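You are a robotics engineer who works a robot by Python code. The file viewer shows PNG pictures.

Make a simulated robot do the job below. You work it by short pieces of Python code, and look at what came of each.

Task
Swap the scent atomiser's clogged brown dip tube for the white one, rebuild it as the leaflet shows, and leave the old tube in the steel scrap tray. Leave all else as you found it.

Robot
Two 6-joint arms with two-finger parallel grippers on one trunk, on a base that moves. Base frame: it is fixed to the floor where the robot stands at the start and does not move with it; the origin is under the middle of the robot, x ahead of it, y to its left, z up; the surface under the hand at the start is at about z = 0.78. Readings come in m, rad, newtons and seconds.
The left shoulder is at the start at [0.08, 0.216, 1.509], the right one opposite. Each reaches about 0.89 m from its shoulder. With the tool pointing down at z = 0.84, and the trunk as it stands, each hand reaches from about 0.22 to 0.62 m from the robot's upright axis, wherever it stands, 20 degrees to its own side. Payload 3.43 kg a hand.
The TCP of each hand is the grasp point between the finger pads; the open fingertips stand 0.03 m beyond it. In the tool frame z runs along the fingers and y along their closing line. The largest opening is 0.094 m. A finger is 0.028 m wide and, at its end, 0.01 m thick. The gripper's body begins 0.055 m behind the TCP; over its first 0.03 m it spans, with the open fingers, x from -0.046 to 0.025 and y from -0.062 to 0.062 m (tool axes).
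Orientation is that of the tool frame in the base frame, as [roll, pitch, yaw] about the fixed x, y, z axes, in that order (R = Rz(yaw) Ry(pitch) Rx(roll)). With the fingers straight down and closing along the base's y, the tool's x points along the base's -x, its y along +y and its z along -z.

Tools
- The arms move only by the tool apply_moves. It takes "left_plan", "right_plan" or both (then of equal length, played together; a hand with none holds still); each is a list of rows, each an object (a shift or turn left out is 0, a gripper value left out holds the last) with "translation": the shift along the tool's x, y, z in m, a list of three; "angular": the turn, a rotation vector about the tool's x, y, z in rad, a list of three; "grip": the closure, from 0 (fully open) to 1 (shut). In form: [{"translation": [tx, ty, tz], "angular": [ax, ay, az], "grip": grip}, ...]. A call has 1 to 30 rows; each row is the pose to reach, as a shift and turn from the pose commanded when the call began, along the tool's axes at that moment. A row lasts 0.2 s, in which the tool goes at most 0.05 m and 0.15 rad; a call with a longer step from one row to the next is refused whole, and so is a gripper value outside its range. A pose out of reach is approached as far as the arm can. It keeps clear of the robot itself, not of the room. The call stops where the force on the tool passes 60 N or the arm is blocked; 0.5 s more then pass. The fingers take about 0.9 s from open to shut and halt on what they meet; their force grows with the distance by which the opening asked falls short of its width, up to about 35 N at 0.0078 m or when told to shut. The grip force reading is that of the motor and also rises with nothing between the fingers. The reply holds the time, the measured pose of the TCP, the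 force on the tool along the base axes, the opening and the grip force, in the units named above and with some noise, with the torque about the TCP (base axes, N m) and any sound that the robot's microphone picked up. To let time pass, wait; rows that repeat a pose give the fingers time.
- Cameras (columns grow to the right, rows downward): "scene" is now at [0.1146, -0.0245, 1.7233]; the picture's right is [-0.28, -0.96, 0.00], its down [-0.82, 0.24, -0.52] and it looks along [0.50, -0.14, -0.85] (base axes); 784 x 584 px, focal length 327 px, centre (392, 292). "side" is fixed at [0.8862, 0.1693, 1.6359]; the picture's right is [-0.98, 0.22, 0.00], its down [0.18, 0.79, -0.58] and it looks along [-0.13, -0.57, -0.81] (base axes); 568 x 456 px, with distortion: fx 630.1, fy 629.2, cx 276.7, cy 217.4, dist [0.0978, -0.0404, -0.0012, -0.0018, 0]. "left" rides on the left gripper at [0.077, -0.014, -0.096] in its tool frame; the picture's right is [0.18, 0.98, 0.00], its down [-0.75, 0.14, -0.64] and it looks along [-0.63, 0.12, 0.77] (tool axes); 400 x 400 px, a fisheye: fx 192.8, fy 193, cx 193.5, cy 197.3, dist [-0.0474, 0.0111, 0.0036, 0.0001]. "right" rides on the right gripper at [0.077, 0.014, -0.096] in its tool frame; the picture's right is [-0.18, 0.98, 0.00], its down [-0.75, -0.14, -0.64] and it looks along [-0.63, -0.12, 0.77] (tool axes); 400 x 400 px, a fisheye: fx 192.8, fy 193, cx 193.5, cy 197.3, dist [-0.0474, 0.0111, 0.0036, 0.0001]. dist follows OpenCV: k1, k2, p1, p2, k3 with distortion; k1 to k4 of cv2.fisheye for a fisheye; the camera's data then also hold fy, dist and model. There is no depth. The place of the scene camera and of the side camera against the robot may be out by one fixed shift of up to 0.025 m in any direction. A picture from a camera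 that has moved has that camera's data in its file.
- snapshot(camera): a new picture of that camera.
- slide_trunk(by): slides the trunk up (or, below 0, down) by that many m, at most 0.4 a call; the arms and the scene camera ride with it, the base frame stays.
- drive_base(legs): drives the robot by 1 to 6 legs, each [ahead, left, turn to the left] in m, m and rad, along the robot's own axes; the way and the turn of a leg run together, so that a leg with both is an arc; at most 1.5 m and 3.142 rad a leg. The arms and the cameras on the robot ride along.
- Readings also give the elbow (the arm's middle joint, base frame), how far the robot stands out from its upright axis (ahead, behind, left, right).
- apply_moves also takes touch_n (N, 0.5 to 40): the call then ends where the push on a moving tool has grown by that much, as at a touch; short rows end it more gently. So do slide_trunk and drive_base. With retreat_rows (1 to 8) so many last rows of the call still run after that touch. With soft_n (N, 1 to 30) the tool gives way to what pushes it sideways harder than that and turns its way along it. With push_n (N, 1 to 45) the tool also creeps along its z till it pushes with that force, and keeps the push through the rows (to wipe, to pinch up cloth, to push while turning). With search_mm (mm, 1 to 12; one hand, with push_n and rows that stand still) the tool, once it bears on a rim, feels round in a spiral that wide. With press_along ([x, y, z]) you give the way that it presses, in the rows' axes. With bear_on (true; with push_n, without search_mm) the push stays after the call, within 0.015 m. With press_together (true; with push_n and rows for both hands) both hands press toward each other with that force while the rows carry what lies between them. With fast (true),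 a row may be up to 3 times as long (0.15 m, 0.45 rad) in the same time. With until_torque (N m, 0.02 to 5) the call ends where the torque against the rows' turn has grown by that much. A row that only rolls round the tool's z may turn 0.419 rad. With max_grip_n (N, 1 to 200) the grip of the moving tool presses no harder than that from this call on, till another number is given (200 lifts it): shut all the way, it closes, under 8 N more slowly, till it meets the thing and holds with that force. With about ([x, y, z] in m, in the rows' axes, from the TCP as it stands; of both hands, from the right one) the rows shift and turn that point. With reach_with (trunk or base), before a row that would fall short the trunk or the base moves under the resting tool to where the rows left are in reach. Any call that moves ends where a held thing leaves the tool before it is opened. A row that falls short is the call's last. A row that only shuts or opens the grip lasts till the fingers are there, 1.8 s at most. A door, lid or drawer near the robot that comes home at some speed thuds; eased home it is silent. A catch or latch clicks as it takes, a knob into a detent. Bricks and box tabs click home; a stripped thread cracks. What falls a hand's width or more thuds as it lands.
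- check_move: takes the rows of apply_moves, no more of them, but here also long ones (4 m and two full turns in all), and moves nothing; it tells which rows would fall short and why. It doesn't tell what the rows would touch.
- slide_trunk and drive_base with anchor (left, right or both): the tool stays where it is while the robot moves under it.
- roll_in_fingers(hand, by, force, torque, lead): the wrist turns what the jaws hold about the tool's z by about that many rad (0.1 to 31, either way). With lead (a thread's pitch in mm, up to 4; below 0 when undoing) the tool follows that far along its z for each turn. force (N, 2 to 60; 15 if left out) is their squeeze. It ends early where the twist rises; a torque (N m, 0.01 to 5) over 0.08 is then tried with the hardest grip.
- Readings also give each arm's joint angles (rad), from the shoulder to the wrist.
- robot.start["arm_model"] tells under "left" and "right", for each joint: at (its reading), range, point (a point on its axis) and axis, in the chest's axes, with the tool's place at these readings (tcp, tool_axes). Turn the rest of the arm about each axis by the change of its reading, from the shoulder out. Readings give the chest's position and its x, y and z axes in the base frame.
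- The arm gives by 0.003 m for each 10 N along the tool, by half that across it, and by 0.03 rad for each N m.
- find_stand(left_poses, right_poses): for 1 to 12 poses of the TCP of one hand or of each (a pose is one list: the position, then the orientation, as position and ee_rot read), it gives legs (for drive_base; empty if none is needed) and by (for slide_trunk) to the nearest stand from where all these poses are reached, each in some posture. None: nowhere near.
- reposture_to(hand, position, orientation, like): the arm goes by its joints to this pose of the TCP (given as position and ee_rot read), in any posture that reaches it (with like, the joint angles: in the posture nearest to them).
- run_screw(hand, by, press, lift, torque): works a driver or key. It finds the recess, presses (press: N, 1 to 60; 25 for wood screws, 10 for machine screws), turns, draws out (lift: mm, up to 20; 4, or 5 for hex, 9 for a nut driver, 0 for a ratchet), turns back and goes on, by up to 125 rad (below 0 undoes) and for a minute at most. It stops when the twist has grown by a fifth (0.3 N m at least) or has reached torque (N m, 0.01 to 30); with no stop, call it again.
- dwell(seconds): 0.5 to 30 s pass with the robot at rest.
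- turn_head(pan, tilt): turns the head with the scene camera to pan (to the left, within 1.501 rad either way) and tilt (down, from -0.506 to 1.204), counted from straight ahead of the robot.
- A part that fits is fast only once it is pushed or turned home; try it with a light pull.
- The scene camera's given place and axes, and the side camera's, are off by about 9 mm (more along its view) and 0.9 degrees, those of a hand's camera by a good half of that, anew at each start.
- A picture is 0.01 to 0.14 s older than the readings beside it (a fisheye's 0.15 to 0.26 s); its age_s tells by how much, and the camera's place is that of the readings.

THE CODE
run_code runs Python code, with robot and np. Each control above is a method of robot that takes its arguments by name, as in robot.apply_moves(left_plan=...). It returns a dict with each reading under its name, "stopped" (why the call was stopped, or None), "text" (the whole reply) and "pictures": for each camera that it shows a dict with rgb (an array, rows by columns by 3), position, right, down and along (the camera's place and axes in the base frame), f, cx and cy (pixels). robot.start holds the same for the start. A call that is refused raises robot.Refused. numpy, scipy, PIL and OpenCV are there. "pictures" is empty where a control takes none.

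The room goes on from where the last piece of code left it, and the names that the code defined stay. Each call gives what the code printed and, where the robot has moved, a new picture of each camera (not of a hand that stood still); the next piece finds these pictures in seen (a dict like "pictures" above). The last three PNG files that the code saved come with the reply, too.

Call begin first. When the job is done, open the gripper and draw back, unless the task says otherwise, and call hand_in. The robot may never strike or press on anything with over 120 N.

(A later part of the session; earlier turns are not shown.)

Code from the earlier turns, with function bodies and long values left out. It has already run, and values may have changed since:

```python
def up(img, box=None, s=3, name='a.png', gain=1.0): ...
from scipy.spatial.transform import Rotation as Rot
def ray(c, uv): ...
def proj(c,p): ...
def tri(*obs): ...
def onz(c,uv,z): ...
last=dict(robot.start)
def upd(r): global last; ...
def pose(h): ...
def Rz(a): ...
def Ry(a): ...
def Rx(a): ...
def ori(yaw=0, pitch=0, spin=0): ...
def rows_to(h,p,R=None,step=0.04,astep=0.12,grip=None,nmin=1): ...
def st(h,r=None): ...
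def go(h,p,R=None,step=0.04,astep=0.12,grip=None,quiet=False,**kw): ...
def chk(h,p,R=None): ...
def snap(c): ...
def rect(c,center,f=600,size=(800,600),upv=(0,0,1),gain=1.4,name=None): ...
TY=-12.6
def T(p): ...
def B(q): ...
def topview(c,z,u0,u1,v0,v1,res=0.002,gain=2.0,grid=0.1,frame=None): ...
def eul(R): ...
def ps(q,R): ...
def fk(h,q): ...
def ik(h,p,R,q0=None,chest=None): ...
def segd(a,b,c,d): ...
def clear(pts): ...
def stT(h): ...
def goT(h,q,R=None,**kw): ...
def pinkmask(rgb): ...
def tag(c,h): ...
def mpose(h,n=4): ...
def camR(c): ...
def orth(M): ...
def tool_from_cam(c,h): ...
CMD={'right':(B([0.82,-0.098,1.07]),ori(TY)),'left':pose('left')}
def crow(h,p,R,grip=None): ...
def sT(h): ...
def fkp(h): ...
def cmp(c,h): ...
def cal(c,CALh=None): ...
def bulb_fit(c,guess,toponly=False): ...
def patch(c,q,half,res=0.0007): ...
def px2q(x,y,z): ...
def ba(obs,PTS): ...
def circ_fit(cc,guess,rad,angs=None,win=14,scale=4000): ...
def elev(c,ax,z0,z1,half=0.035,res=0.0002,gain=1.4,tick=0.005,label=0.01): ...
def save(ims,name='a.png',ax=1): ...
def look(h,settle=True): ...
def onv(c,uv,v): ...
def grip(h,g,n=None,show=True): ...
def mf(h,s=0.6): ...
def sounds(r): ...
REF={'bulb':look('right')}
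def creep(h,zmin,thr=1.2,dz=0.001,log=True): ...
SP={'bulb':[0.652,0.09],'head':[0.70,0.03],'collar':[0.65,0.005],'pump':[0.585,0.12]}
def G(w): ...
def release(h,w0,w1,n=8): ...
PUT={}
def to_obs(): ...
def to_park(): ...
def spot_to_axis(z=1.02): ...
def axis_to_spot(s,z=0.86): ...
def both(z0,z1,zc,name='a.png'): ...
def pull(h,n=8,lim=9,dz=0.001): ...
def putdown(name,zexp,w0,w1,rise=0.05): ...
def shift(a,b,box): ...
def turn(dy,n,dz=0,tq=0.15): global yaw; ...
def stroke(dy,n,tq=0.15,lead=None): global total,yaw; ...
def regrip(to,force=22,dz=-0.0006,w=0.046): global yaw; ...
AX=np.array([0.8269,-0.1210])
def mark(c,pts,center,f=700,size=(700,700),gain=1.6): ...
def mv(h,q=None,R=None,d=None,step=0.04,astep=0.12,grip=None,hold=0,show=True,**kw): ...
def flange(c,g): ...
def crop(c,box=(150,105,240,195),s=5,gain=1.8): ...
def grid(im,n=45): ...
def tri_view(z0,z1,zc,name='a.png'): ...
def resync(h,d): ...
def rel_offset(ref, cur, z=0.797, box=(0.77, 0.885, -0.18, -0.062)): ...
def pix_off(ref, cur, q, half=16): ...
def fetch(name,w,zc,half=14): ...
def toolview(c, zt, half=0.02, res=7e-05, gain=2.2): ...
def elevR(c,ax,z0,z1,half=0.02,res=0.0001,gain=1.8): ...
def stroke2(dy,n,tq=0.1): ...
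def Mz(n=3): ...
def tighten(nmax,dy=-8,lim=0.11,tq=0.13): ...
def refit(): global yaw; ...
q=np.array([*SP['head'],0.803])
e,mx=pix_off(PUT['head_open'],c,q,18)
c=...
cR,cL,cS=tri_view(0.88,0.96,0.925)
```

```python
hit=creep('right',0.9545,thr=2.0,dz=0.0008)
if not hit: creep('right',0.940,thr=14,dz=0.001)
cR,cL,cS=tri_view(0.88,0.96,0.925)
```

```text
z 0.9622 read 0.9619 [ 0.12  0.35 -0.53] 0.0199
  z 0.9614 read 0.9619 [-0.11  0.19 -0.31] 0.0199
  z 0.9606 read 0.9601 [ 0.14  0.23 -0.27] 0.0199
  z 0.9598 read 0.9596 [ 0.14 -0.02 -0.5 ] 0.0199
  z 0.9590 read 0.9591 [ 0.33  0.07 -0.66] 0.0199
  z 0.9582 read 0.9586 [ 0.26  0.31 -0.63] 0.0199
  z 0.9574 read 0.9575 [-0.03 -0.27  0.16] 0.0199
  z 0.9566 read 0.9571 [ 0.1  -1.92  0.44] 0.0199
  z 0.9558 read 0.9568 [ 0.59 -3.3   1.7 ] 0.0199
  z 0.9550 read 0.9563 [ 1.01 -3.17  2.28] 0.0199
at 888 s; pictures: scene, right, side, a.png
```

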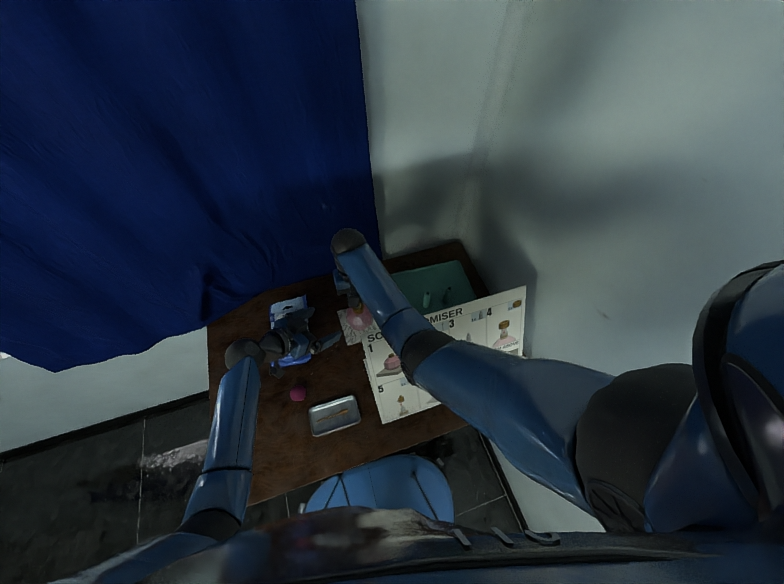

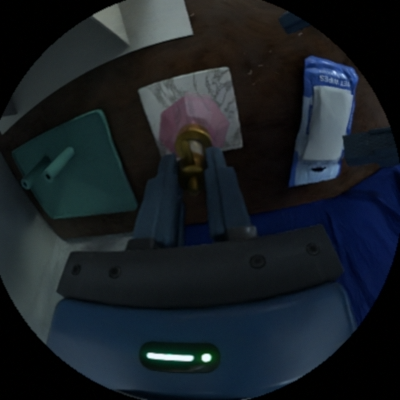

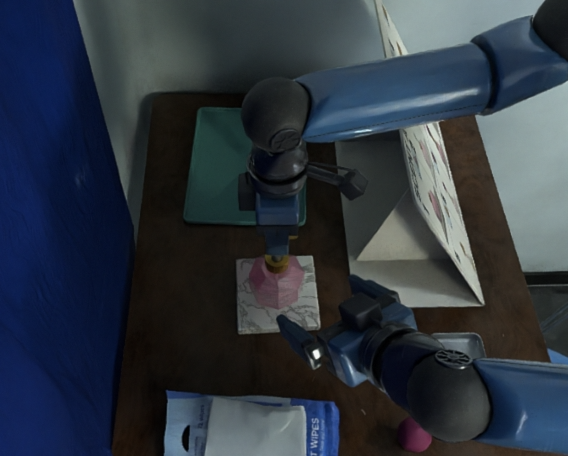

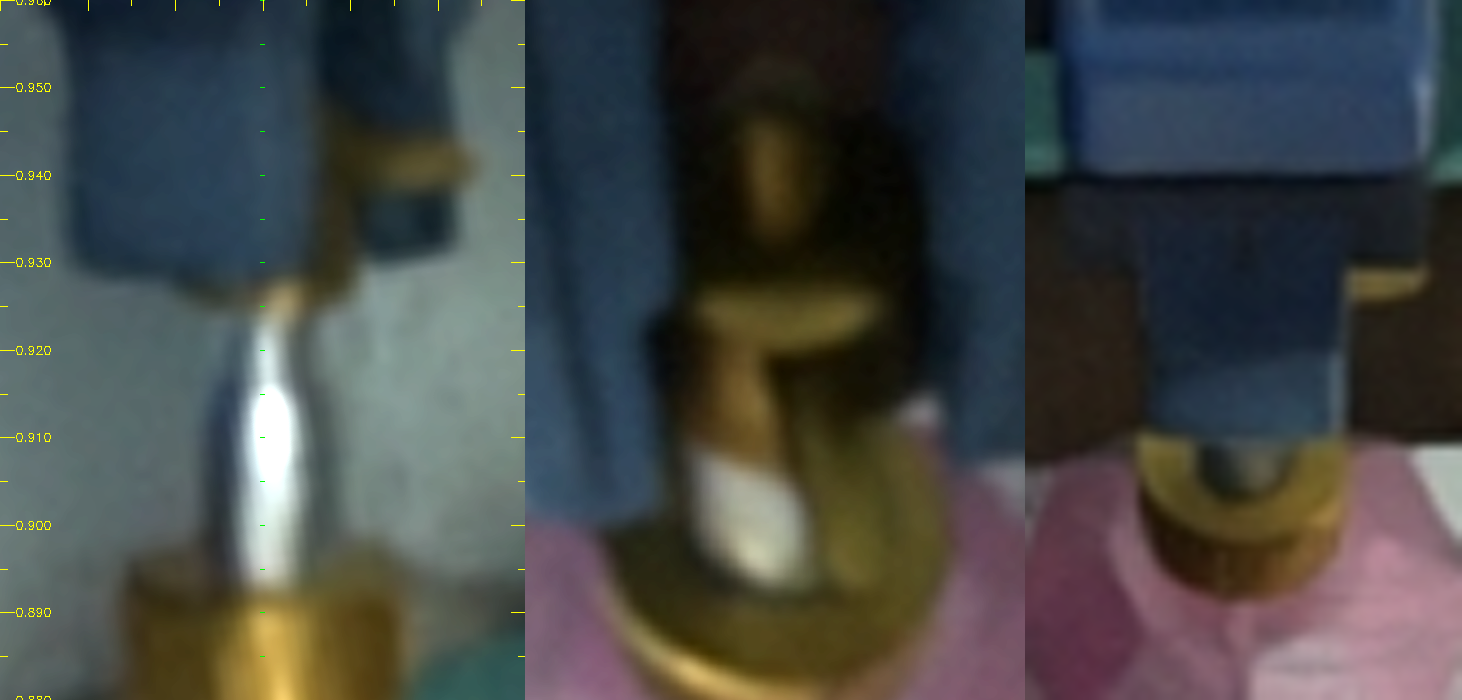

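```python
def press(zmin,thr,dz=0.0008):
    while T(CMD['right'][0])[2]>zmin:
        F=T(last['right_mean force']);adj=np.clip(F[:2]*0.00013,-0.0005,0.0005)*(np.abs(F[:2])>0.8)
        r=mv('right',d=[adj[0],adj[1],-dz],hold=3,show=False);F=T(r['right_mean force'])
        print('  cmd',T(CMD['right'][0]),'read %.4f'%r['right_position'][2],np.round(F,2),r['right_opening'])
        if F[2]>thr or r['stopped']: return True
    return False
mv('right',d=[0.0001,-0.0004,0],hold=3)
press(0.941,15)
cR,cL,cS=tri_view(0.88,0.96,0.925)
```

```text
right t=888.6 T [ 0.8269 -0.1217  0.9564] cmd [ 0.827  -0.1214  0.955 ] dR [-0.005  0.001 -0.001] F [ 1.4 -1.3  1.7] M [-0.07 -0.03 -0.04] op 0.0199 gf 34.9
  cmd [ 0.8272 -0.1216  0.9542] read 0.9560 [ 2.47 -1.61  2.2 ] 0.0199
  cmd [ 0.8275 -0.1218  0.9534] read 0.9556 [ 2.   -1.29  2.6 ] 0.0199
  cmd [ 0.8278 -0.122   0.9526] read 0.9539 [ 0.83 -0.8   3.62] 0.0199
  cmd [ 0.8279 -0.122   0.9518] read 0.9539 [ 0.69 -1.24  3.29] 0.0199
  cmd [ 0.8279 -0.1221  0.951 ] read 0.9534 [ 0.06 -0.77  4.16] 0.0199
  cmd [ 0.8279 -0.1221  0.9502] read 0.9547 [-1.3   0.33  5.55] 0.0199
  cmd [ 0.8277 -0.1221  0.9494] read 0.9542 [0.35 1.01 6.37] 0.0199
  cmd [ 0.8277 -0.122   0.9486] read 0.9521 [ 0.33 -0.94  7.26] 0.0199
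  cmd [ 0.8277 -0.1221  0.9478] read 0.9514 [ 0.03 -0.17  5.49] 0.0199
  cmd [ 0.8277 -0.1221  0.947 ] read 0.9513 [0.45 0.07 5.72] 0.0199
  HEARD snap
  cmd [ 0.8277 -0.1221  0.9462] read 0.9492 [ 0.03 -0.95  5.82] 0.0199
  cmd [ 0.8277 -0.1223  0.9454] read 0.9491 [-0.17 -1.25  5.94] 0.0199
  cmd [ 0.8277 -0.1224  0.9446] read 0.9476 [-0.1  -0.75  6.49] 0.0199
  cmd [ 0.8277 -0.1224  0.9438] read 0.9476 [-0.53 -0.44  9.1 ] 0.0199
  cmd [ 0.8277 -0.1224  0.943 ] read 0.9476 [-0.71  0.04  9.22] 0.0199
  cmd [ 0.8277 -0.1224  0.9422] read 0.9476 [-0.61 -0.36 11.3 ] 0.0199
  cmd [ 0.8277 -0.1224  0.9414] read 0.9476 [-0.75 -0.27 13.14] 0.0199
  cmd [ 0.8277 -0.1224  0.9406] read 0.9475 [-1.82 -0.74 14.79] 0.0199
at 905 s; pictures: scene, right, side, a.png
```

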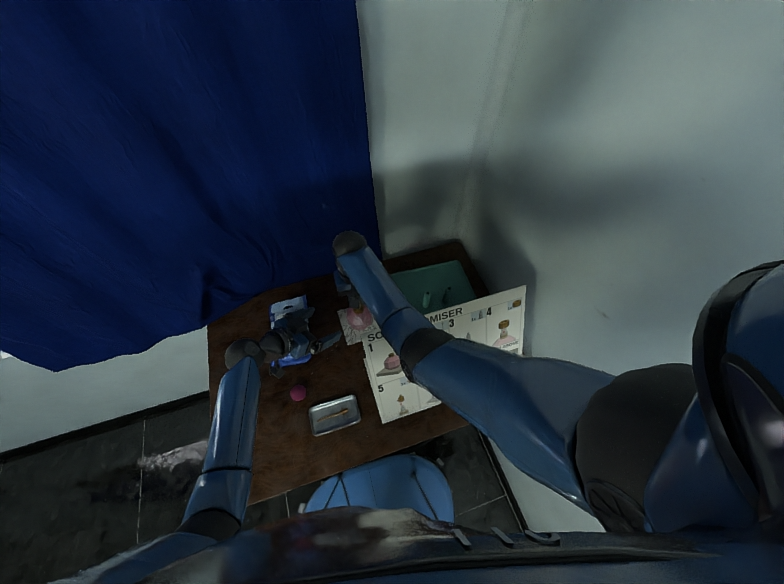

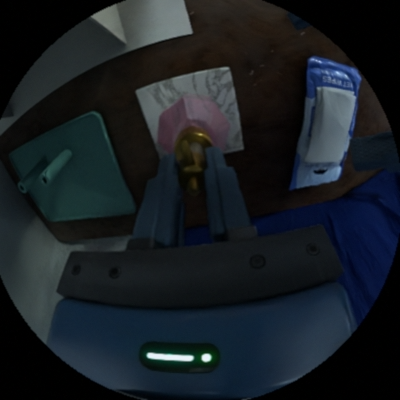

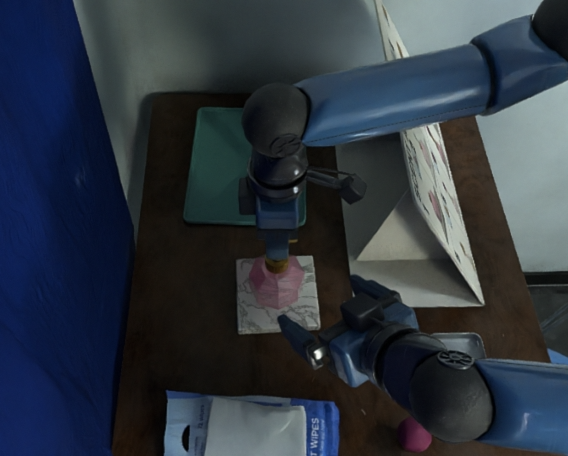

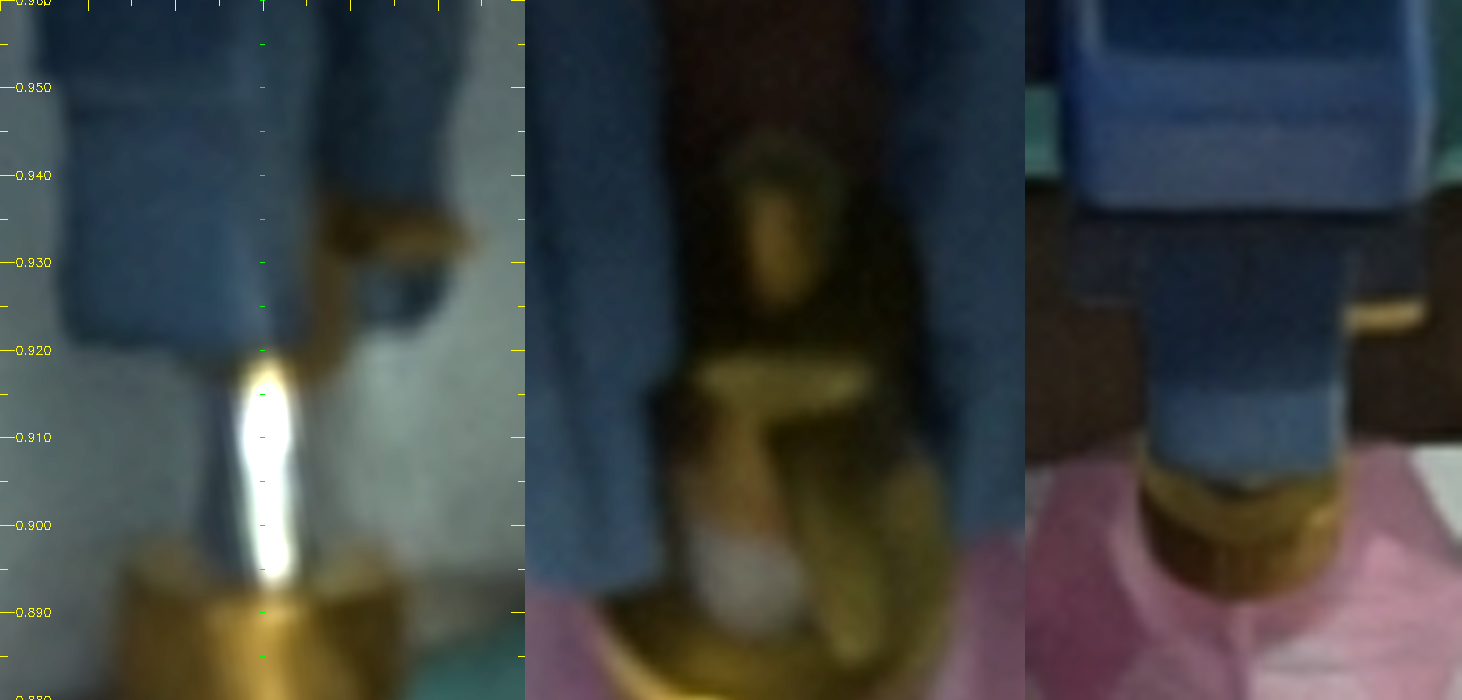

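```python
q=T(CMD['right'][0])
mv('right',[q[0],q[1],0.9470],step=0.002,hold=3)
pull('right',4,lim=1.8,dz=0.0007)
mv('right',[q[0],q[1],0.9425],step=0.002,hold=3);print(T(last['right_mean force']))
mv('right',[q[0],q[1],0.9465],step=0.002,hold=2)
release('right',0.0199,0.045,n=6)
mv('right',[q[0],q[1],1.0],step=0.008,show=False)
mv('right',[*AX,1.012],grip=G(0.064),hold=2)
cR=look('right');cL=look('left',settle=False);print(rel_offset(REF['bulb_up'],cR))
save([elev(REF['bulb_upL'],AX,0.86,0.96,half=0.035,res=0.00013,gain=1.7),elev(cL,AX,0.86,0.96,half=0.035,res=0.00013,gain=1.7)])
```

```text
right t=906.8 T [ 0.8264 -0.1211  0.9476] cmd [ 0.8277 -0.1224  0.947 ] dR [-0.006  0.004 -0.003] F [-0.5 -1.5  3.2] M [-0.01 -0.02 -0.01] op 0.0199 gf 34.9
  z 0.9477 read 0.9476 [ 0.75 -0.44  1.59] 0.0199
  z 0.9484 read 0.9476 [-0.07 -0.23  0.63] 0.0199
  z 0.9491 read 0.9476 [-0.54  0.59 -1.72] 0.0199
  z 0.9498 read 0.9476 [-0.65  0.23 -2.29] 0.0199
right t=911.9 T [ 0.8265 -0.1212  0.9476] cmd [ 0.8277 -0.1224  0.9425] dR [-0.006  0.002 -0.003] F [-2.3  0.7 10.2] M [-0.    0.09 -0.03] op 0.0199 gf 35.0
[-2.9205  0.5051  9.98  ]
right t=912.8 T [ 0.8265 -0.1213  0.9476] cmd [ 0.8277 -0.1224  0.9465] dR [-0.009  0.002 -0.003] F [-0.3  2.2  1.4] M [ 0.03  0.03 -0.04] op 0.0199 gf 35.4
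right t=914.6 T [ 0.8282 -0.1232  0.9471] cmd [ 0.8277 -0.1224  0.9465] dR [-0.009  0.004 -0.003] F [-0.6 -0.   0.9] M [ 0.02 -0.03 -0.02] op 0.0448 gf 0.0
right t=917.1 T [ 0.8263 -0.1212  1.0115] cmd [ 0.8269 -0.121   1.012 ] dR [-0.007  0.004 -0.004] F [0.  0.7 0.3] M [-0.01  0.03  0.02] op 0.0641 gf 0.1
(array([-0.0022,  0.0021], dtype=float32), 0.9768490195274353)
at 918 s; pictures: scene, right, side, a.png
```

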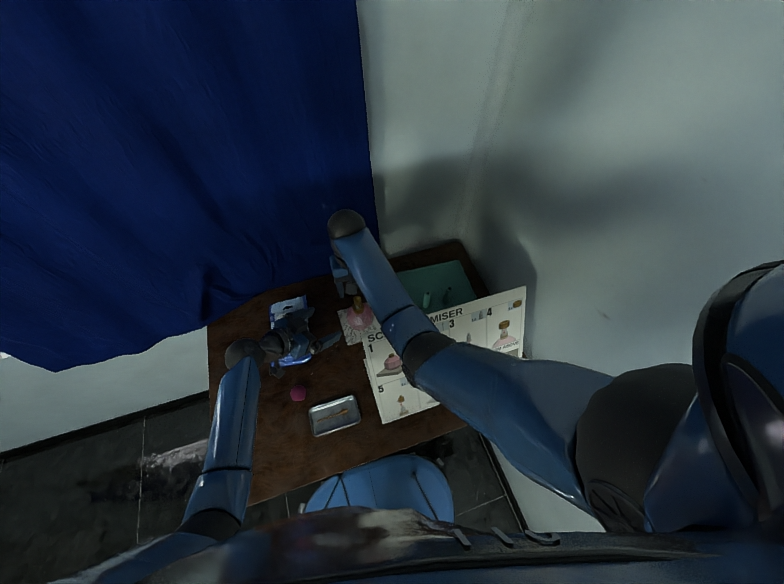

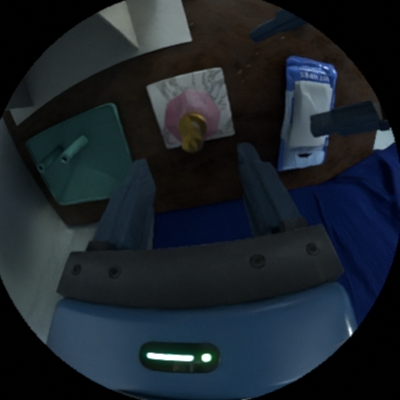

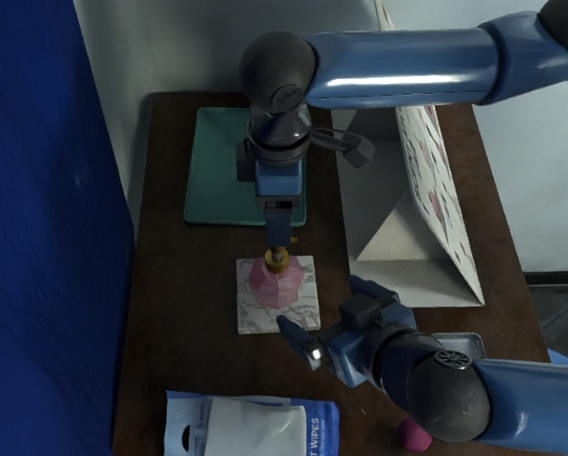

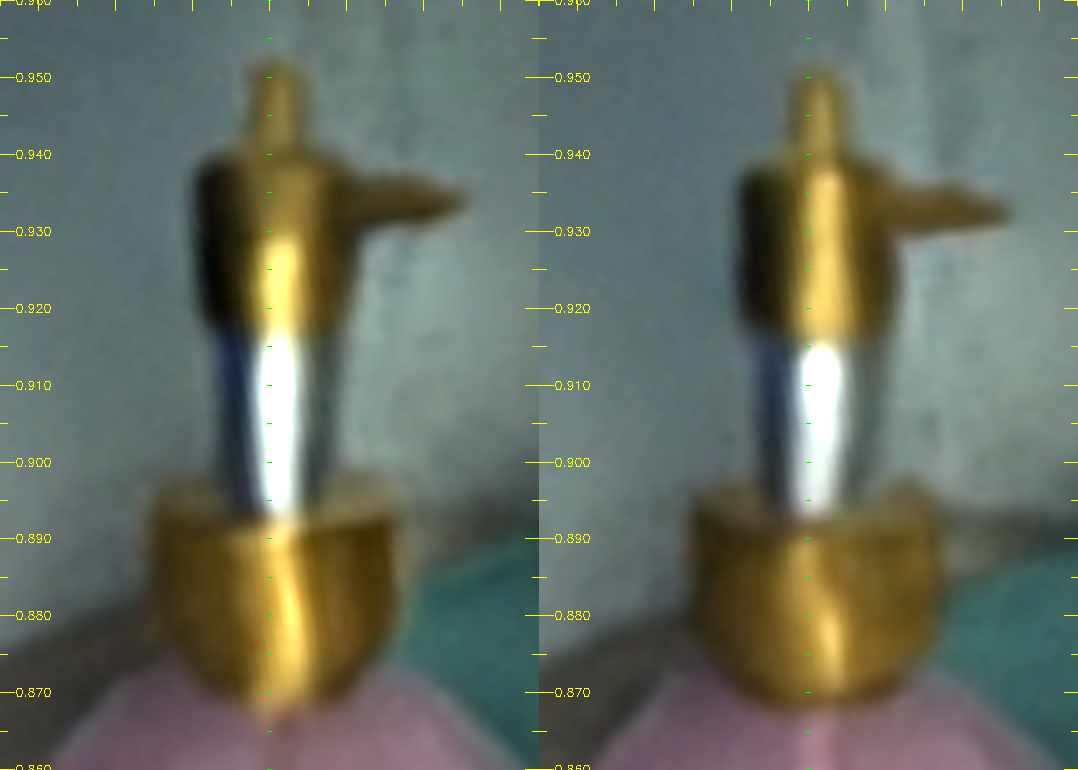

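```python
CMD['right']=(CMD['right'][0],CMD['right'][1]@Rot.from_rotvec([-0.005,0.003,-0.002]).as_matrix())
mv('right',R=ori(TY),hold=1)
def bulb_in_tool(c,zt=0.0095):
    d=dict(c);d['tp'],d['tR']=B([0,0,0]),ori(TY);cc=cal(d)
    uv,rad,v=circ_fit(cc,B([0,0,-zt]),0.0212,angs=np.r_[200:341:4,50:131:4])
    return T(onz(cc,uv,-zt))[:2],rad,v
c=fetch('bulb',0.064,0.815)
vs=[]
for x in (REF['bulb'],PUT['bulb'][1],c):
    e,rad,v=bulb_in_tool(x);print(e,rad);vs.append(v)
save(vs)
```

```text
right t=918.1 T [ 0.8262 -0.1206  1.0125] cmd [ 0.8269 -0.121   1.012 ] dR [-0.006 -0.004 -0.003] F [-1.3 -0.4  0. ] M [-0.01  0.01  0.  ] op 0.0641 gf 0.1
left t=920.9 T [0.7163 0.3002 1.0219] cmd [0.72 0.3  1.02] dR [-0.001 -0.002 -0.001] F [-0.8  0.3  0.5] M [-0.04 -0.02  0.  ] op 0.0941 gf 0.2
right t=926.2 T [0.6526 0.0919 0.8781] cmd [0.652  0.09   0.8765] dR [ 0.003 -0.001 -0.001] F [ 0.7 -0.  -0.5] M [-0.02  0.02 -0.01] op 0.0641 gf 0.1
right t=929.4 T [0.6497 0.0905 0.8255] cmd [0.652  0.09   0.8268] dR [ 0.003 -0.002 -0.001] F [ 0.1  0.7 -0.4] M [0.03 0.03 0.03] op 0.0641 gf 0.1
[-0.0006 -0.0008] 0.021032895143200517
[-0.001   0.0005] 0.02074977085287125
[0.0004 0.0006] 0.020768072922180143
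at 930 s; pictures: scene, right, left, side, a.png
```

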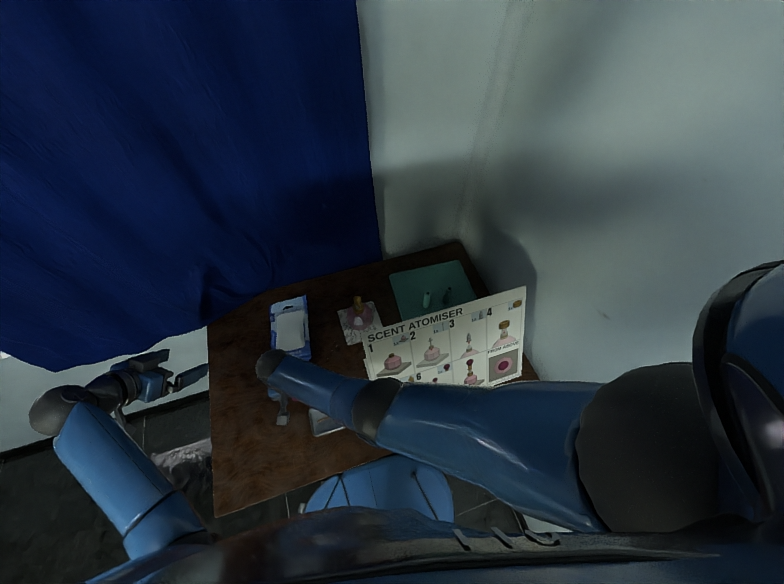

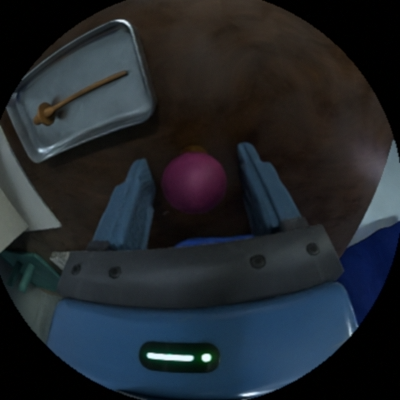

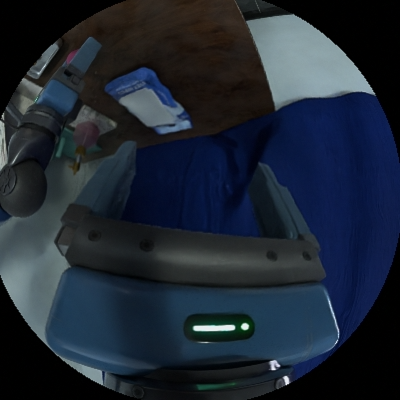

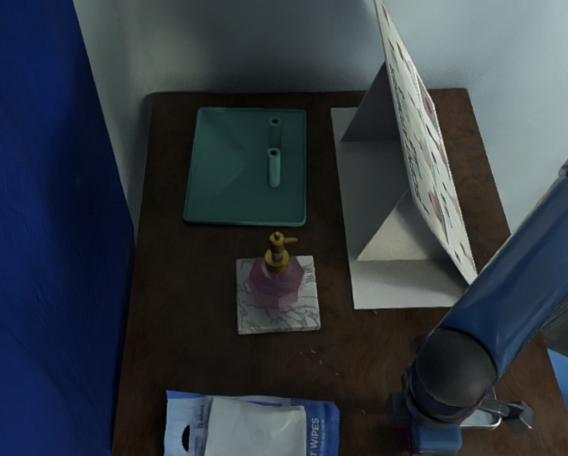

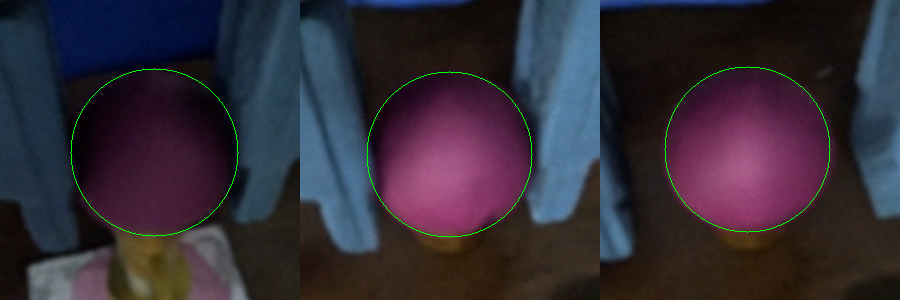

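```python
mv('right',d=[0.0007,0.0003,0],hold=2,show=False)
r=grip('right',1.0,28)
mv('right',d=[0,0,0.03],step=0.005,show=False)
q=T(CMD['right'][0])
mv('right',[q[0],q[1],0.97],step=0.025,show=False)
mv('right',[0.78,0.02,1.04],step=0.03,show=False)
mv('right',[*AX,1.04],step=0.03)
to_obs()
mv('right',[*AX,1.012],step=0.008,hold=1)
cR=look('right');print(rel_offset(REF['bulb_up'],cR),bulb_in_tool(cR)[0],bulb_in_tool(REF['bulb_up'])[0])
save([grid(crop(REF['bulb_up'],(150,105,240,215),6,1.8),54),grid(crop(cR,(150,105,240,215),6,1.8),54)],'b.png')
mv('right',[*AX,1.000],step=0.004,hold=1)
cR,cL,cS=tri_view(0.91,0.99,0.95);cmp(cR,'right')
```

```text
right t=932.1 T [0.6518 0.0907 0.8265] cmd [0.6527 0.0903 0.8268] dR [-0.007 -0.003 -0.001] F [0.4 0.5 0.5] M [0.   0.   0.01] op 0.0401 gf 27.1
right t=938.3 T [ 0.8268 -0.1204  1.0403] cmd [ 0.8269 -0.121   1.04  ] dR [-0.001 -0.003 -0.004] F [-0.2  0.6 -0.4] M [0.   0.   0.04] op 0.0401 gf 27.3
left t=941.2 T [ 0.7646 -0.0065  0.9549] cmd [ 0.765 -0.005  0.955] dR [-0.006  0.004 -0.001] F [-0.7  0.3  0.1] M [-0.01 -0.01 -0.01] op 0.0941 gf 0.1
right t=942.3 T [ 0.8274 -0.1209  1.0121] cmd [ 0.8269 -0.121   1.012 ] dR [ 0.002 -0.003 -0.004] F [-0.1 -0.1 -0.1] M [-0.01 -0.   -0.03] op 0.0401 gf 27.4
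(array([-0.0004,  0.0009], dtype=float32), 0.9849936366081238) [-0.0016  0.0003] [-0.0011  0.0006]
right t=943.8 T [ 0.8279 -0.1201  0.9991] cmd [ 0.8269 -0.121   1.    ] dR [ 0.002 -0.003 -0.004] F [ 0.6  0.8 -0.5] M [0.01 0.   0.  ] op 0.0401 gf 27.5
  read-cmd [ 0.9  0.9 -0.8] cam-cmd [ 0.7  0.6 -0.6] fk-cmd [0.1 1.4 0.8] camrot [ 0.0039  0.0006 -0.0036]
at 944 s; pictures: scene, right, left, side, b.png, a.png
```

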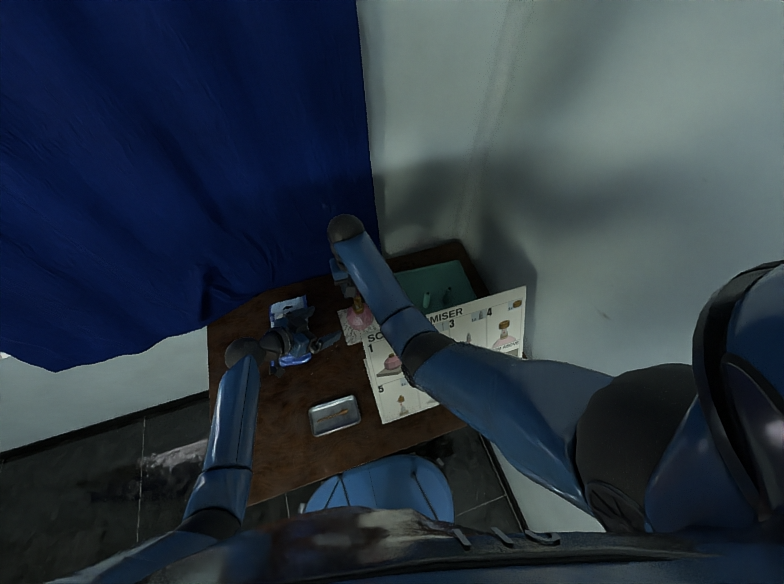

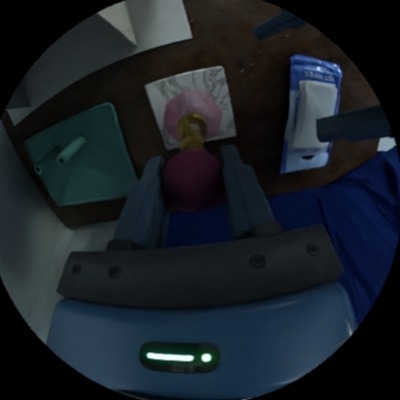

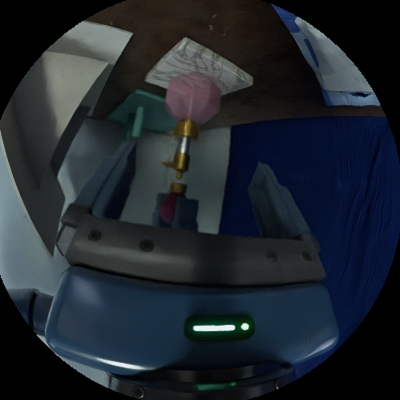

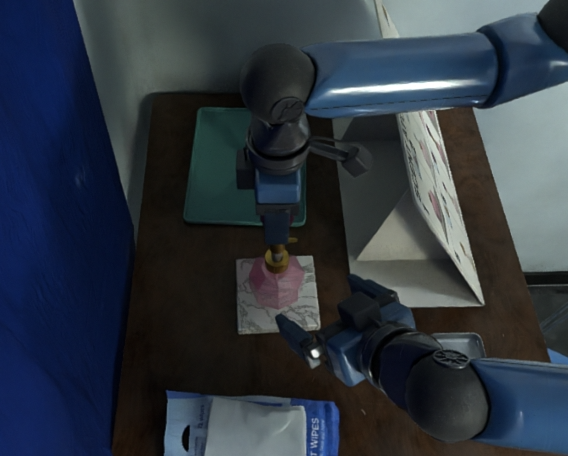

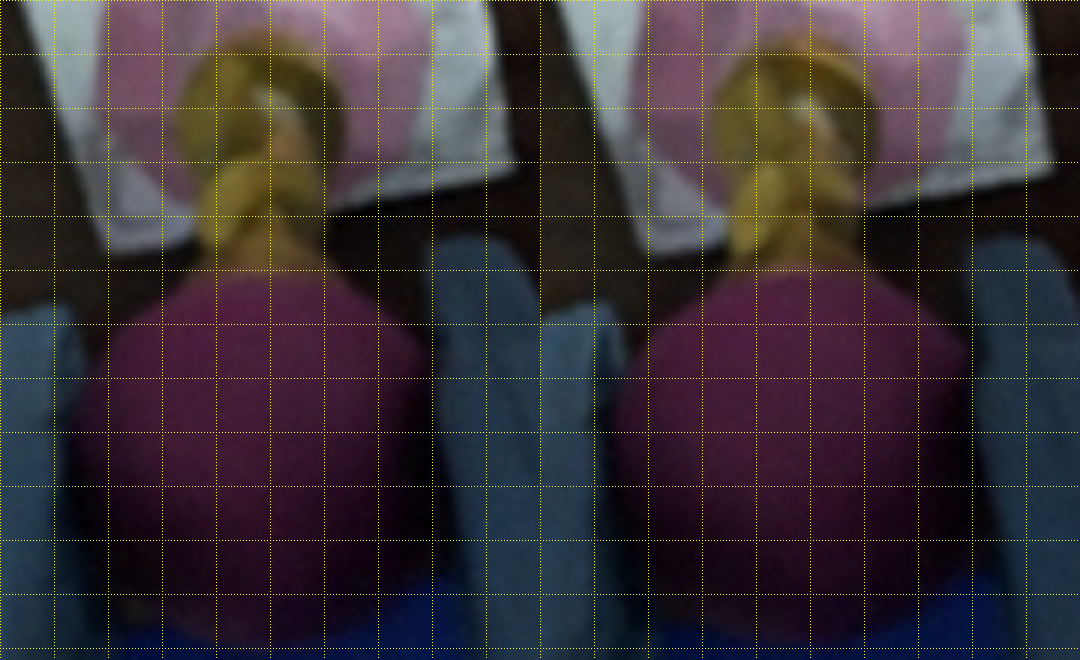

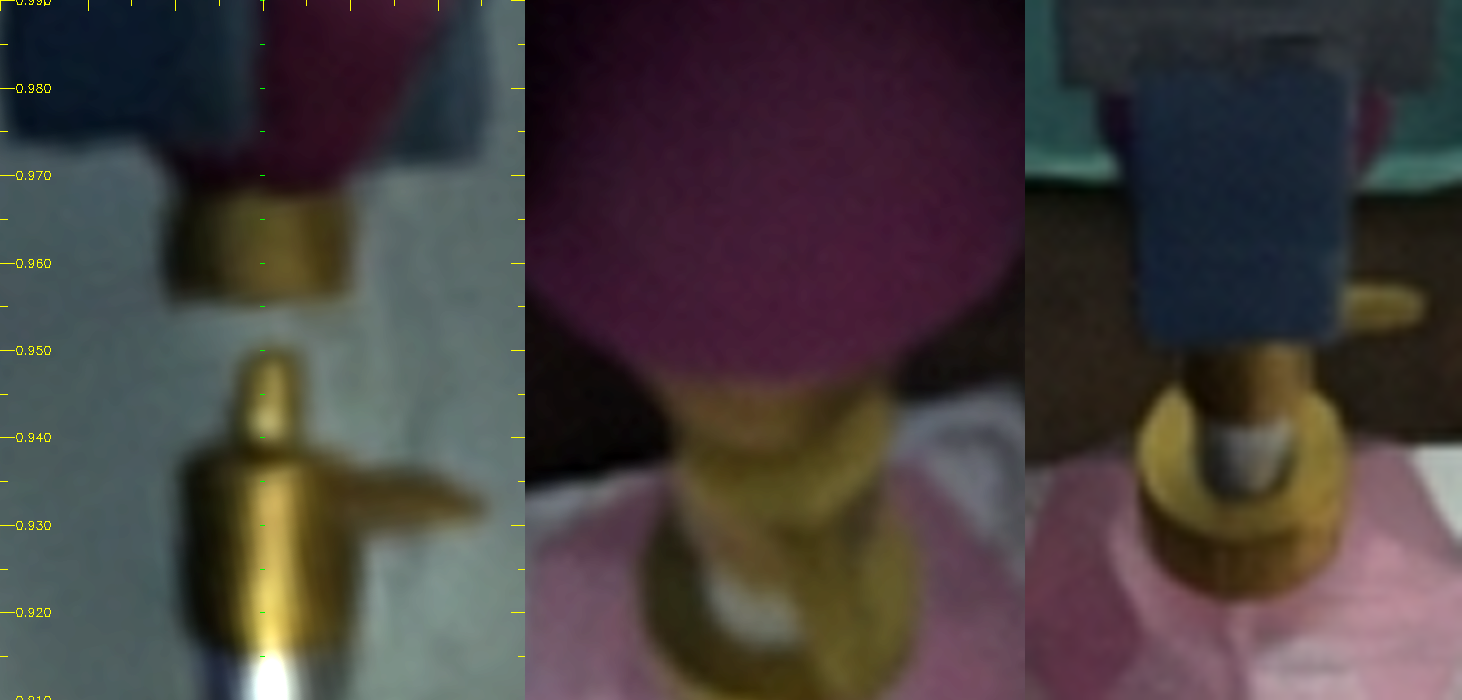

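```python
mv('right',d=[-0.0006,-0.0011,-0.002],step=0.002,hold=3)
cR,cL,cS=tri_view(0.91,0.99,0.95);cmp(cR,'right')
```

```text
right t=945.3 T [ 0.8269 -0.1213  0.9982] cmd [ 0.8263 -0.1221  0.998 ] dR [ 0.002 -0.003 -0.004] F [ 0.6 -0.3  0.1] M [ 0.02  0.   -0.03] op 0.0401 gf 27.2
  read-cmd [0.6 0.7 0.1] cam-cmd [-0.2 -0.4  0.1] fk-cmd [-0.5  1.1  0.5] camrot [ 0.0027 -0.0021 -0.0049]
at 946 s; pictures: scene, side, a.png
```

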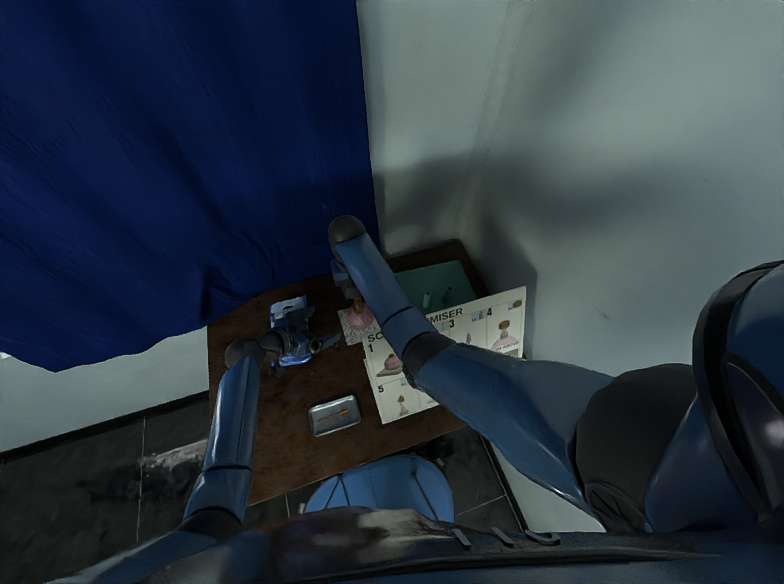

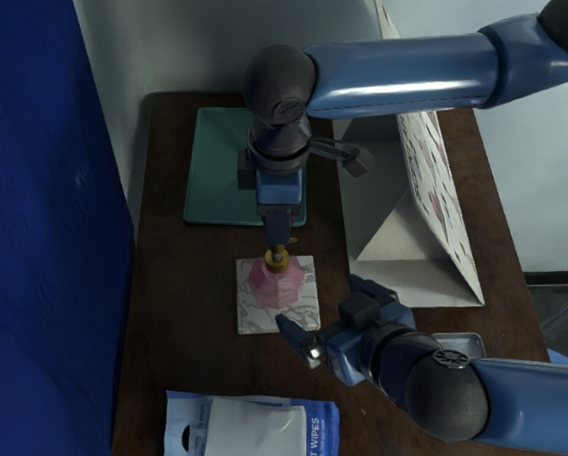

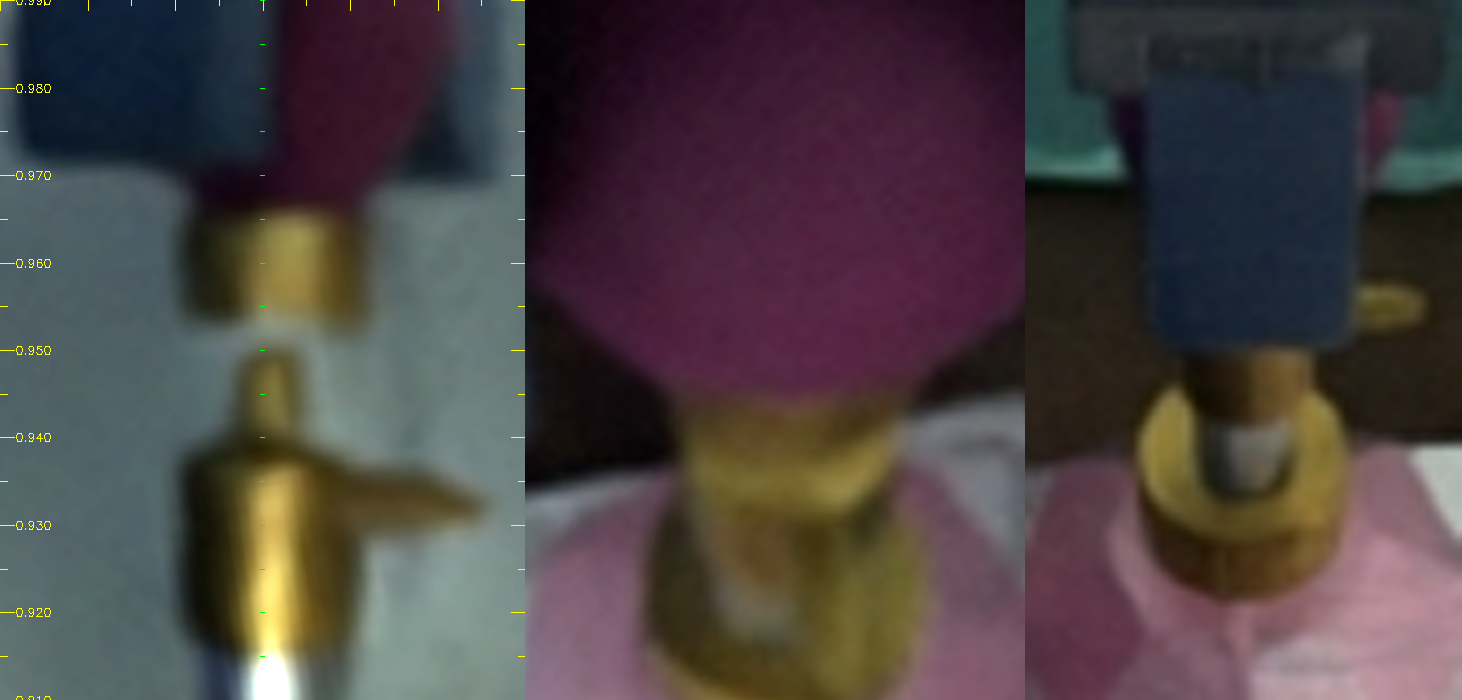

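```python
mv('right',d=[0.0003,0.0001,0],hold=3,show=False)
hit=press(0.9905,3.0,dz=0.0008)
cR,cL,cS=tri_view(0.91,0.99,0.95)
```

```text
cmd [ 0.8266 -0.122   0.9972] read 0.9986 [-0.05 -0.02 -0.26] 0.0401
  cmd [ 0.8266 -0.122   0.9964] read 0.9983 [ 0.29 -0.26 -0.05] 0.0401
  cmd [ 0.8266 -0.122   0.9956] read 0.9940 [0.16 0.02 0.15] 0.0401
  cmd [ 0.8266 -0.122   0.9948] read 0.9940 [-0.31  0.28 -0.09] 0.0401
  cmd [ 0.8266 -0.122   0.994 ] read 0.9936 [-0.05  0.15 -0.35] 0.0401
  cmd [ 0.8266 -0.122   0.9932] read 0.9955 [ 0.27  0.03 -0.28] 0.0401
  cmd [ 0.8266 -0.122   0.9924] read 0.9920 [0.53 1.19 0.58] 0.0401
  cmd [ 0.8266 -0.1218  0.9916] read 0.9920 [ 0.32  0.57 -0.23] 0.0401
  cmd [ 0.8266 -0.1218  0.9908] read 0.9922 [ 0.24  0.57 -0.19] 0.0401
  cmd [ 0.8266 -0.1218  0.99  ] read 0.9904 [ 0.12 -0.15 -0.23] 0.0401
at 956 s; pictures: scene, right, side, a.png
```

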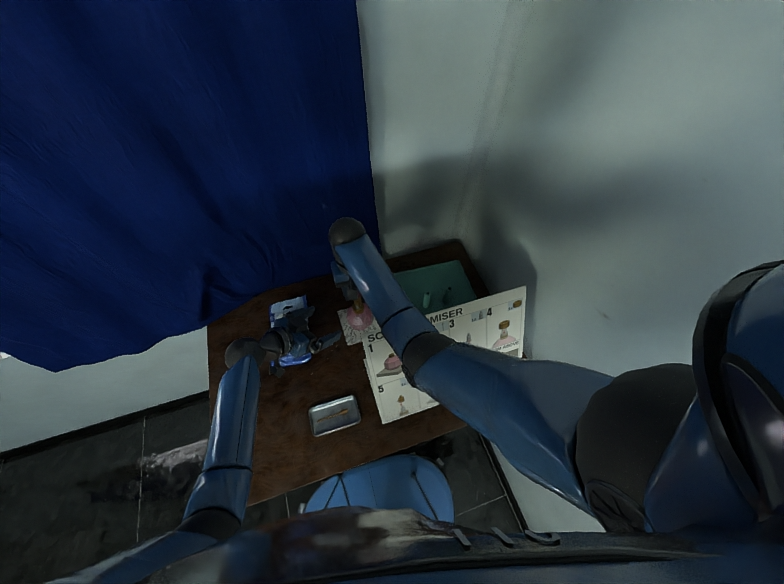

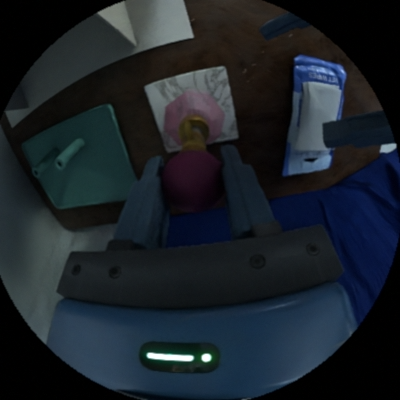

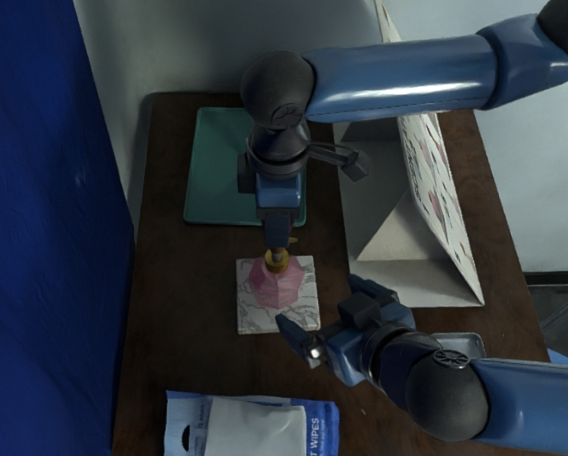

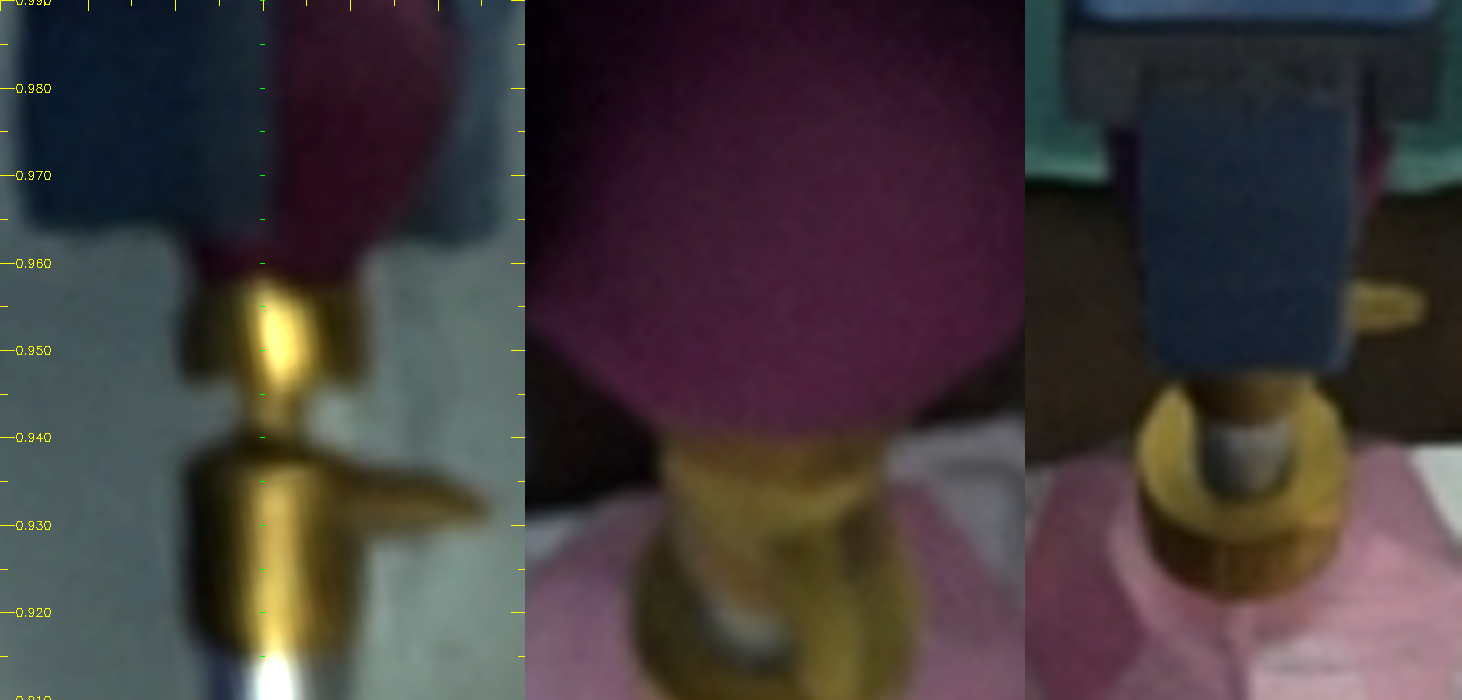

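```python
hit=press(0.976,12.0,dz=0.0008)
cR,cL,cS=tri_view(0.91,0.99,0.95)
```

```text
cmd [ 0.8266 -0.1218  0.9892] read 0.9900 [1.05 0.26 0.6 ] 0.0401
  cmd [ 0.8267 -0.1218  0.9884] read 0.9888 [ 0.41  0.34 -0.01] 0.0401
  cmd [ 0.8267 -0.1218  0.9876] read 0.9889 [0.06 0.57 0.07] 0.0401
  cmd [ 0.8267 -0.1218  0.9868] read 0.9873 [1.   0.93 0.66] 0.0401
  cmd [ 0.8269 -0.1217  0.986 ] read 0.9869 [ 0.07  0.6  -0.2 ] 0.0401
  cmd [ 0.8269 -0.1217  0.9852] read 0.9857 [-0.1  -0.22  0.14] 0.0401
  cmd [ 0.8269 -0.1217  0.9844] read 0.9847 [-0.    0.25 -0.2 ] 0.0401
  cmd [ 0.8269 -0.1217  0.9836] read 0.9847 [-0.03  0.12 -0.18] 0.0401
  cmd [ 0.8269 -0.1217  0.9828] read 0.9843 [ 0.14 -0.14  0.19] 0.0401
  HEARD snap
  cmd [ 0.8269 -0.1217  0.982 ] read 0.9841 [0.25 0.34 2.99] 0.0401
  cmd [ 0.8269 -0.1217  0.9812] read 0.9840 [-0.41 -0.08  5.02] 0.0401
  cmd [ 0.8269 -0.1217  0.9804] read 0.9840 [0.54 0.33 6.38] 0.0401
  cmd [ 0.8269 -0.1217  0.9796] read 0.9840 [-0.16  0.55  8.45] 0.0401
  cmd [ 0.8269 -0.1217  0.9788] read 0.9840 [-0.61  0.81  8.49] 0.0401
  cmd [ 0.8269 -0.1216  0.978 ] read 0.9840 [-0.97 -0.62 10.77] 0.0401
  cmd [ 0.8267 -0.1216  0.9772] read 0.9840 [-0.58 -0.22 12.54] 0.0401
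at 971 s; pictures: scene, right, side, a.png
```

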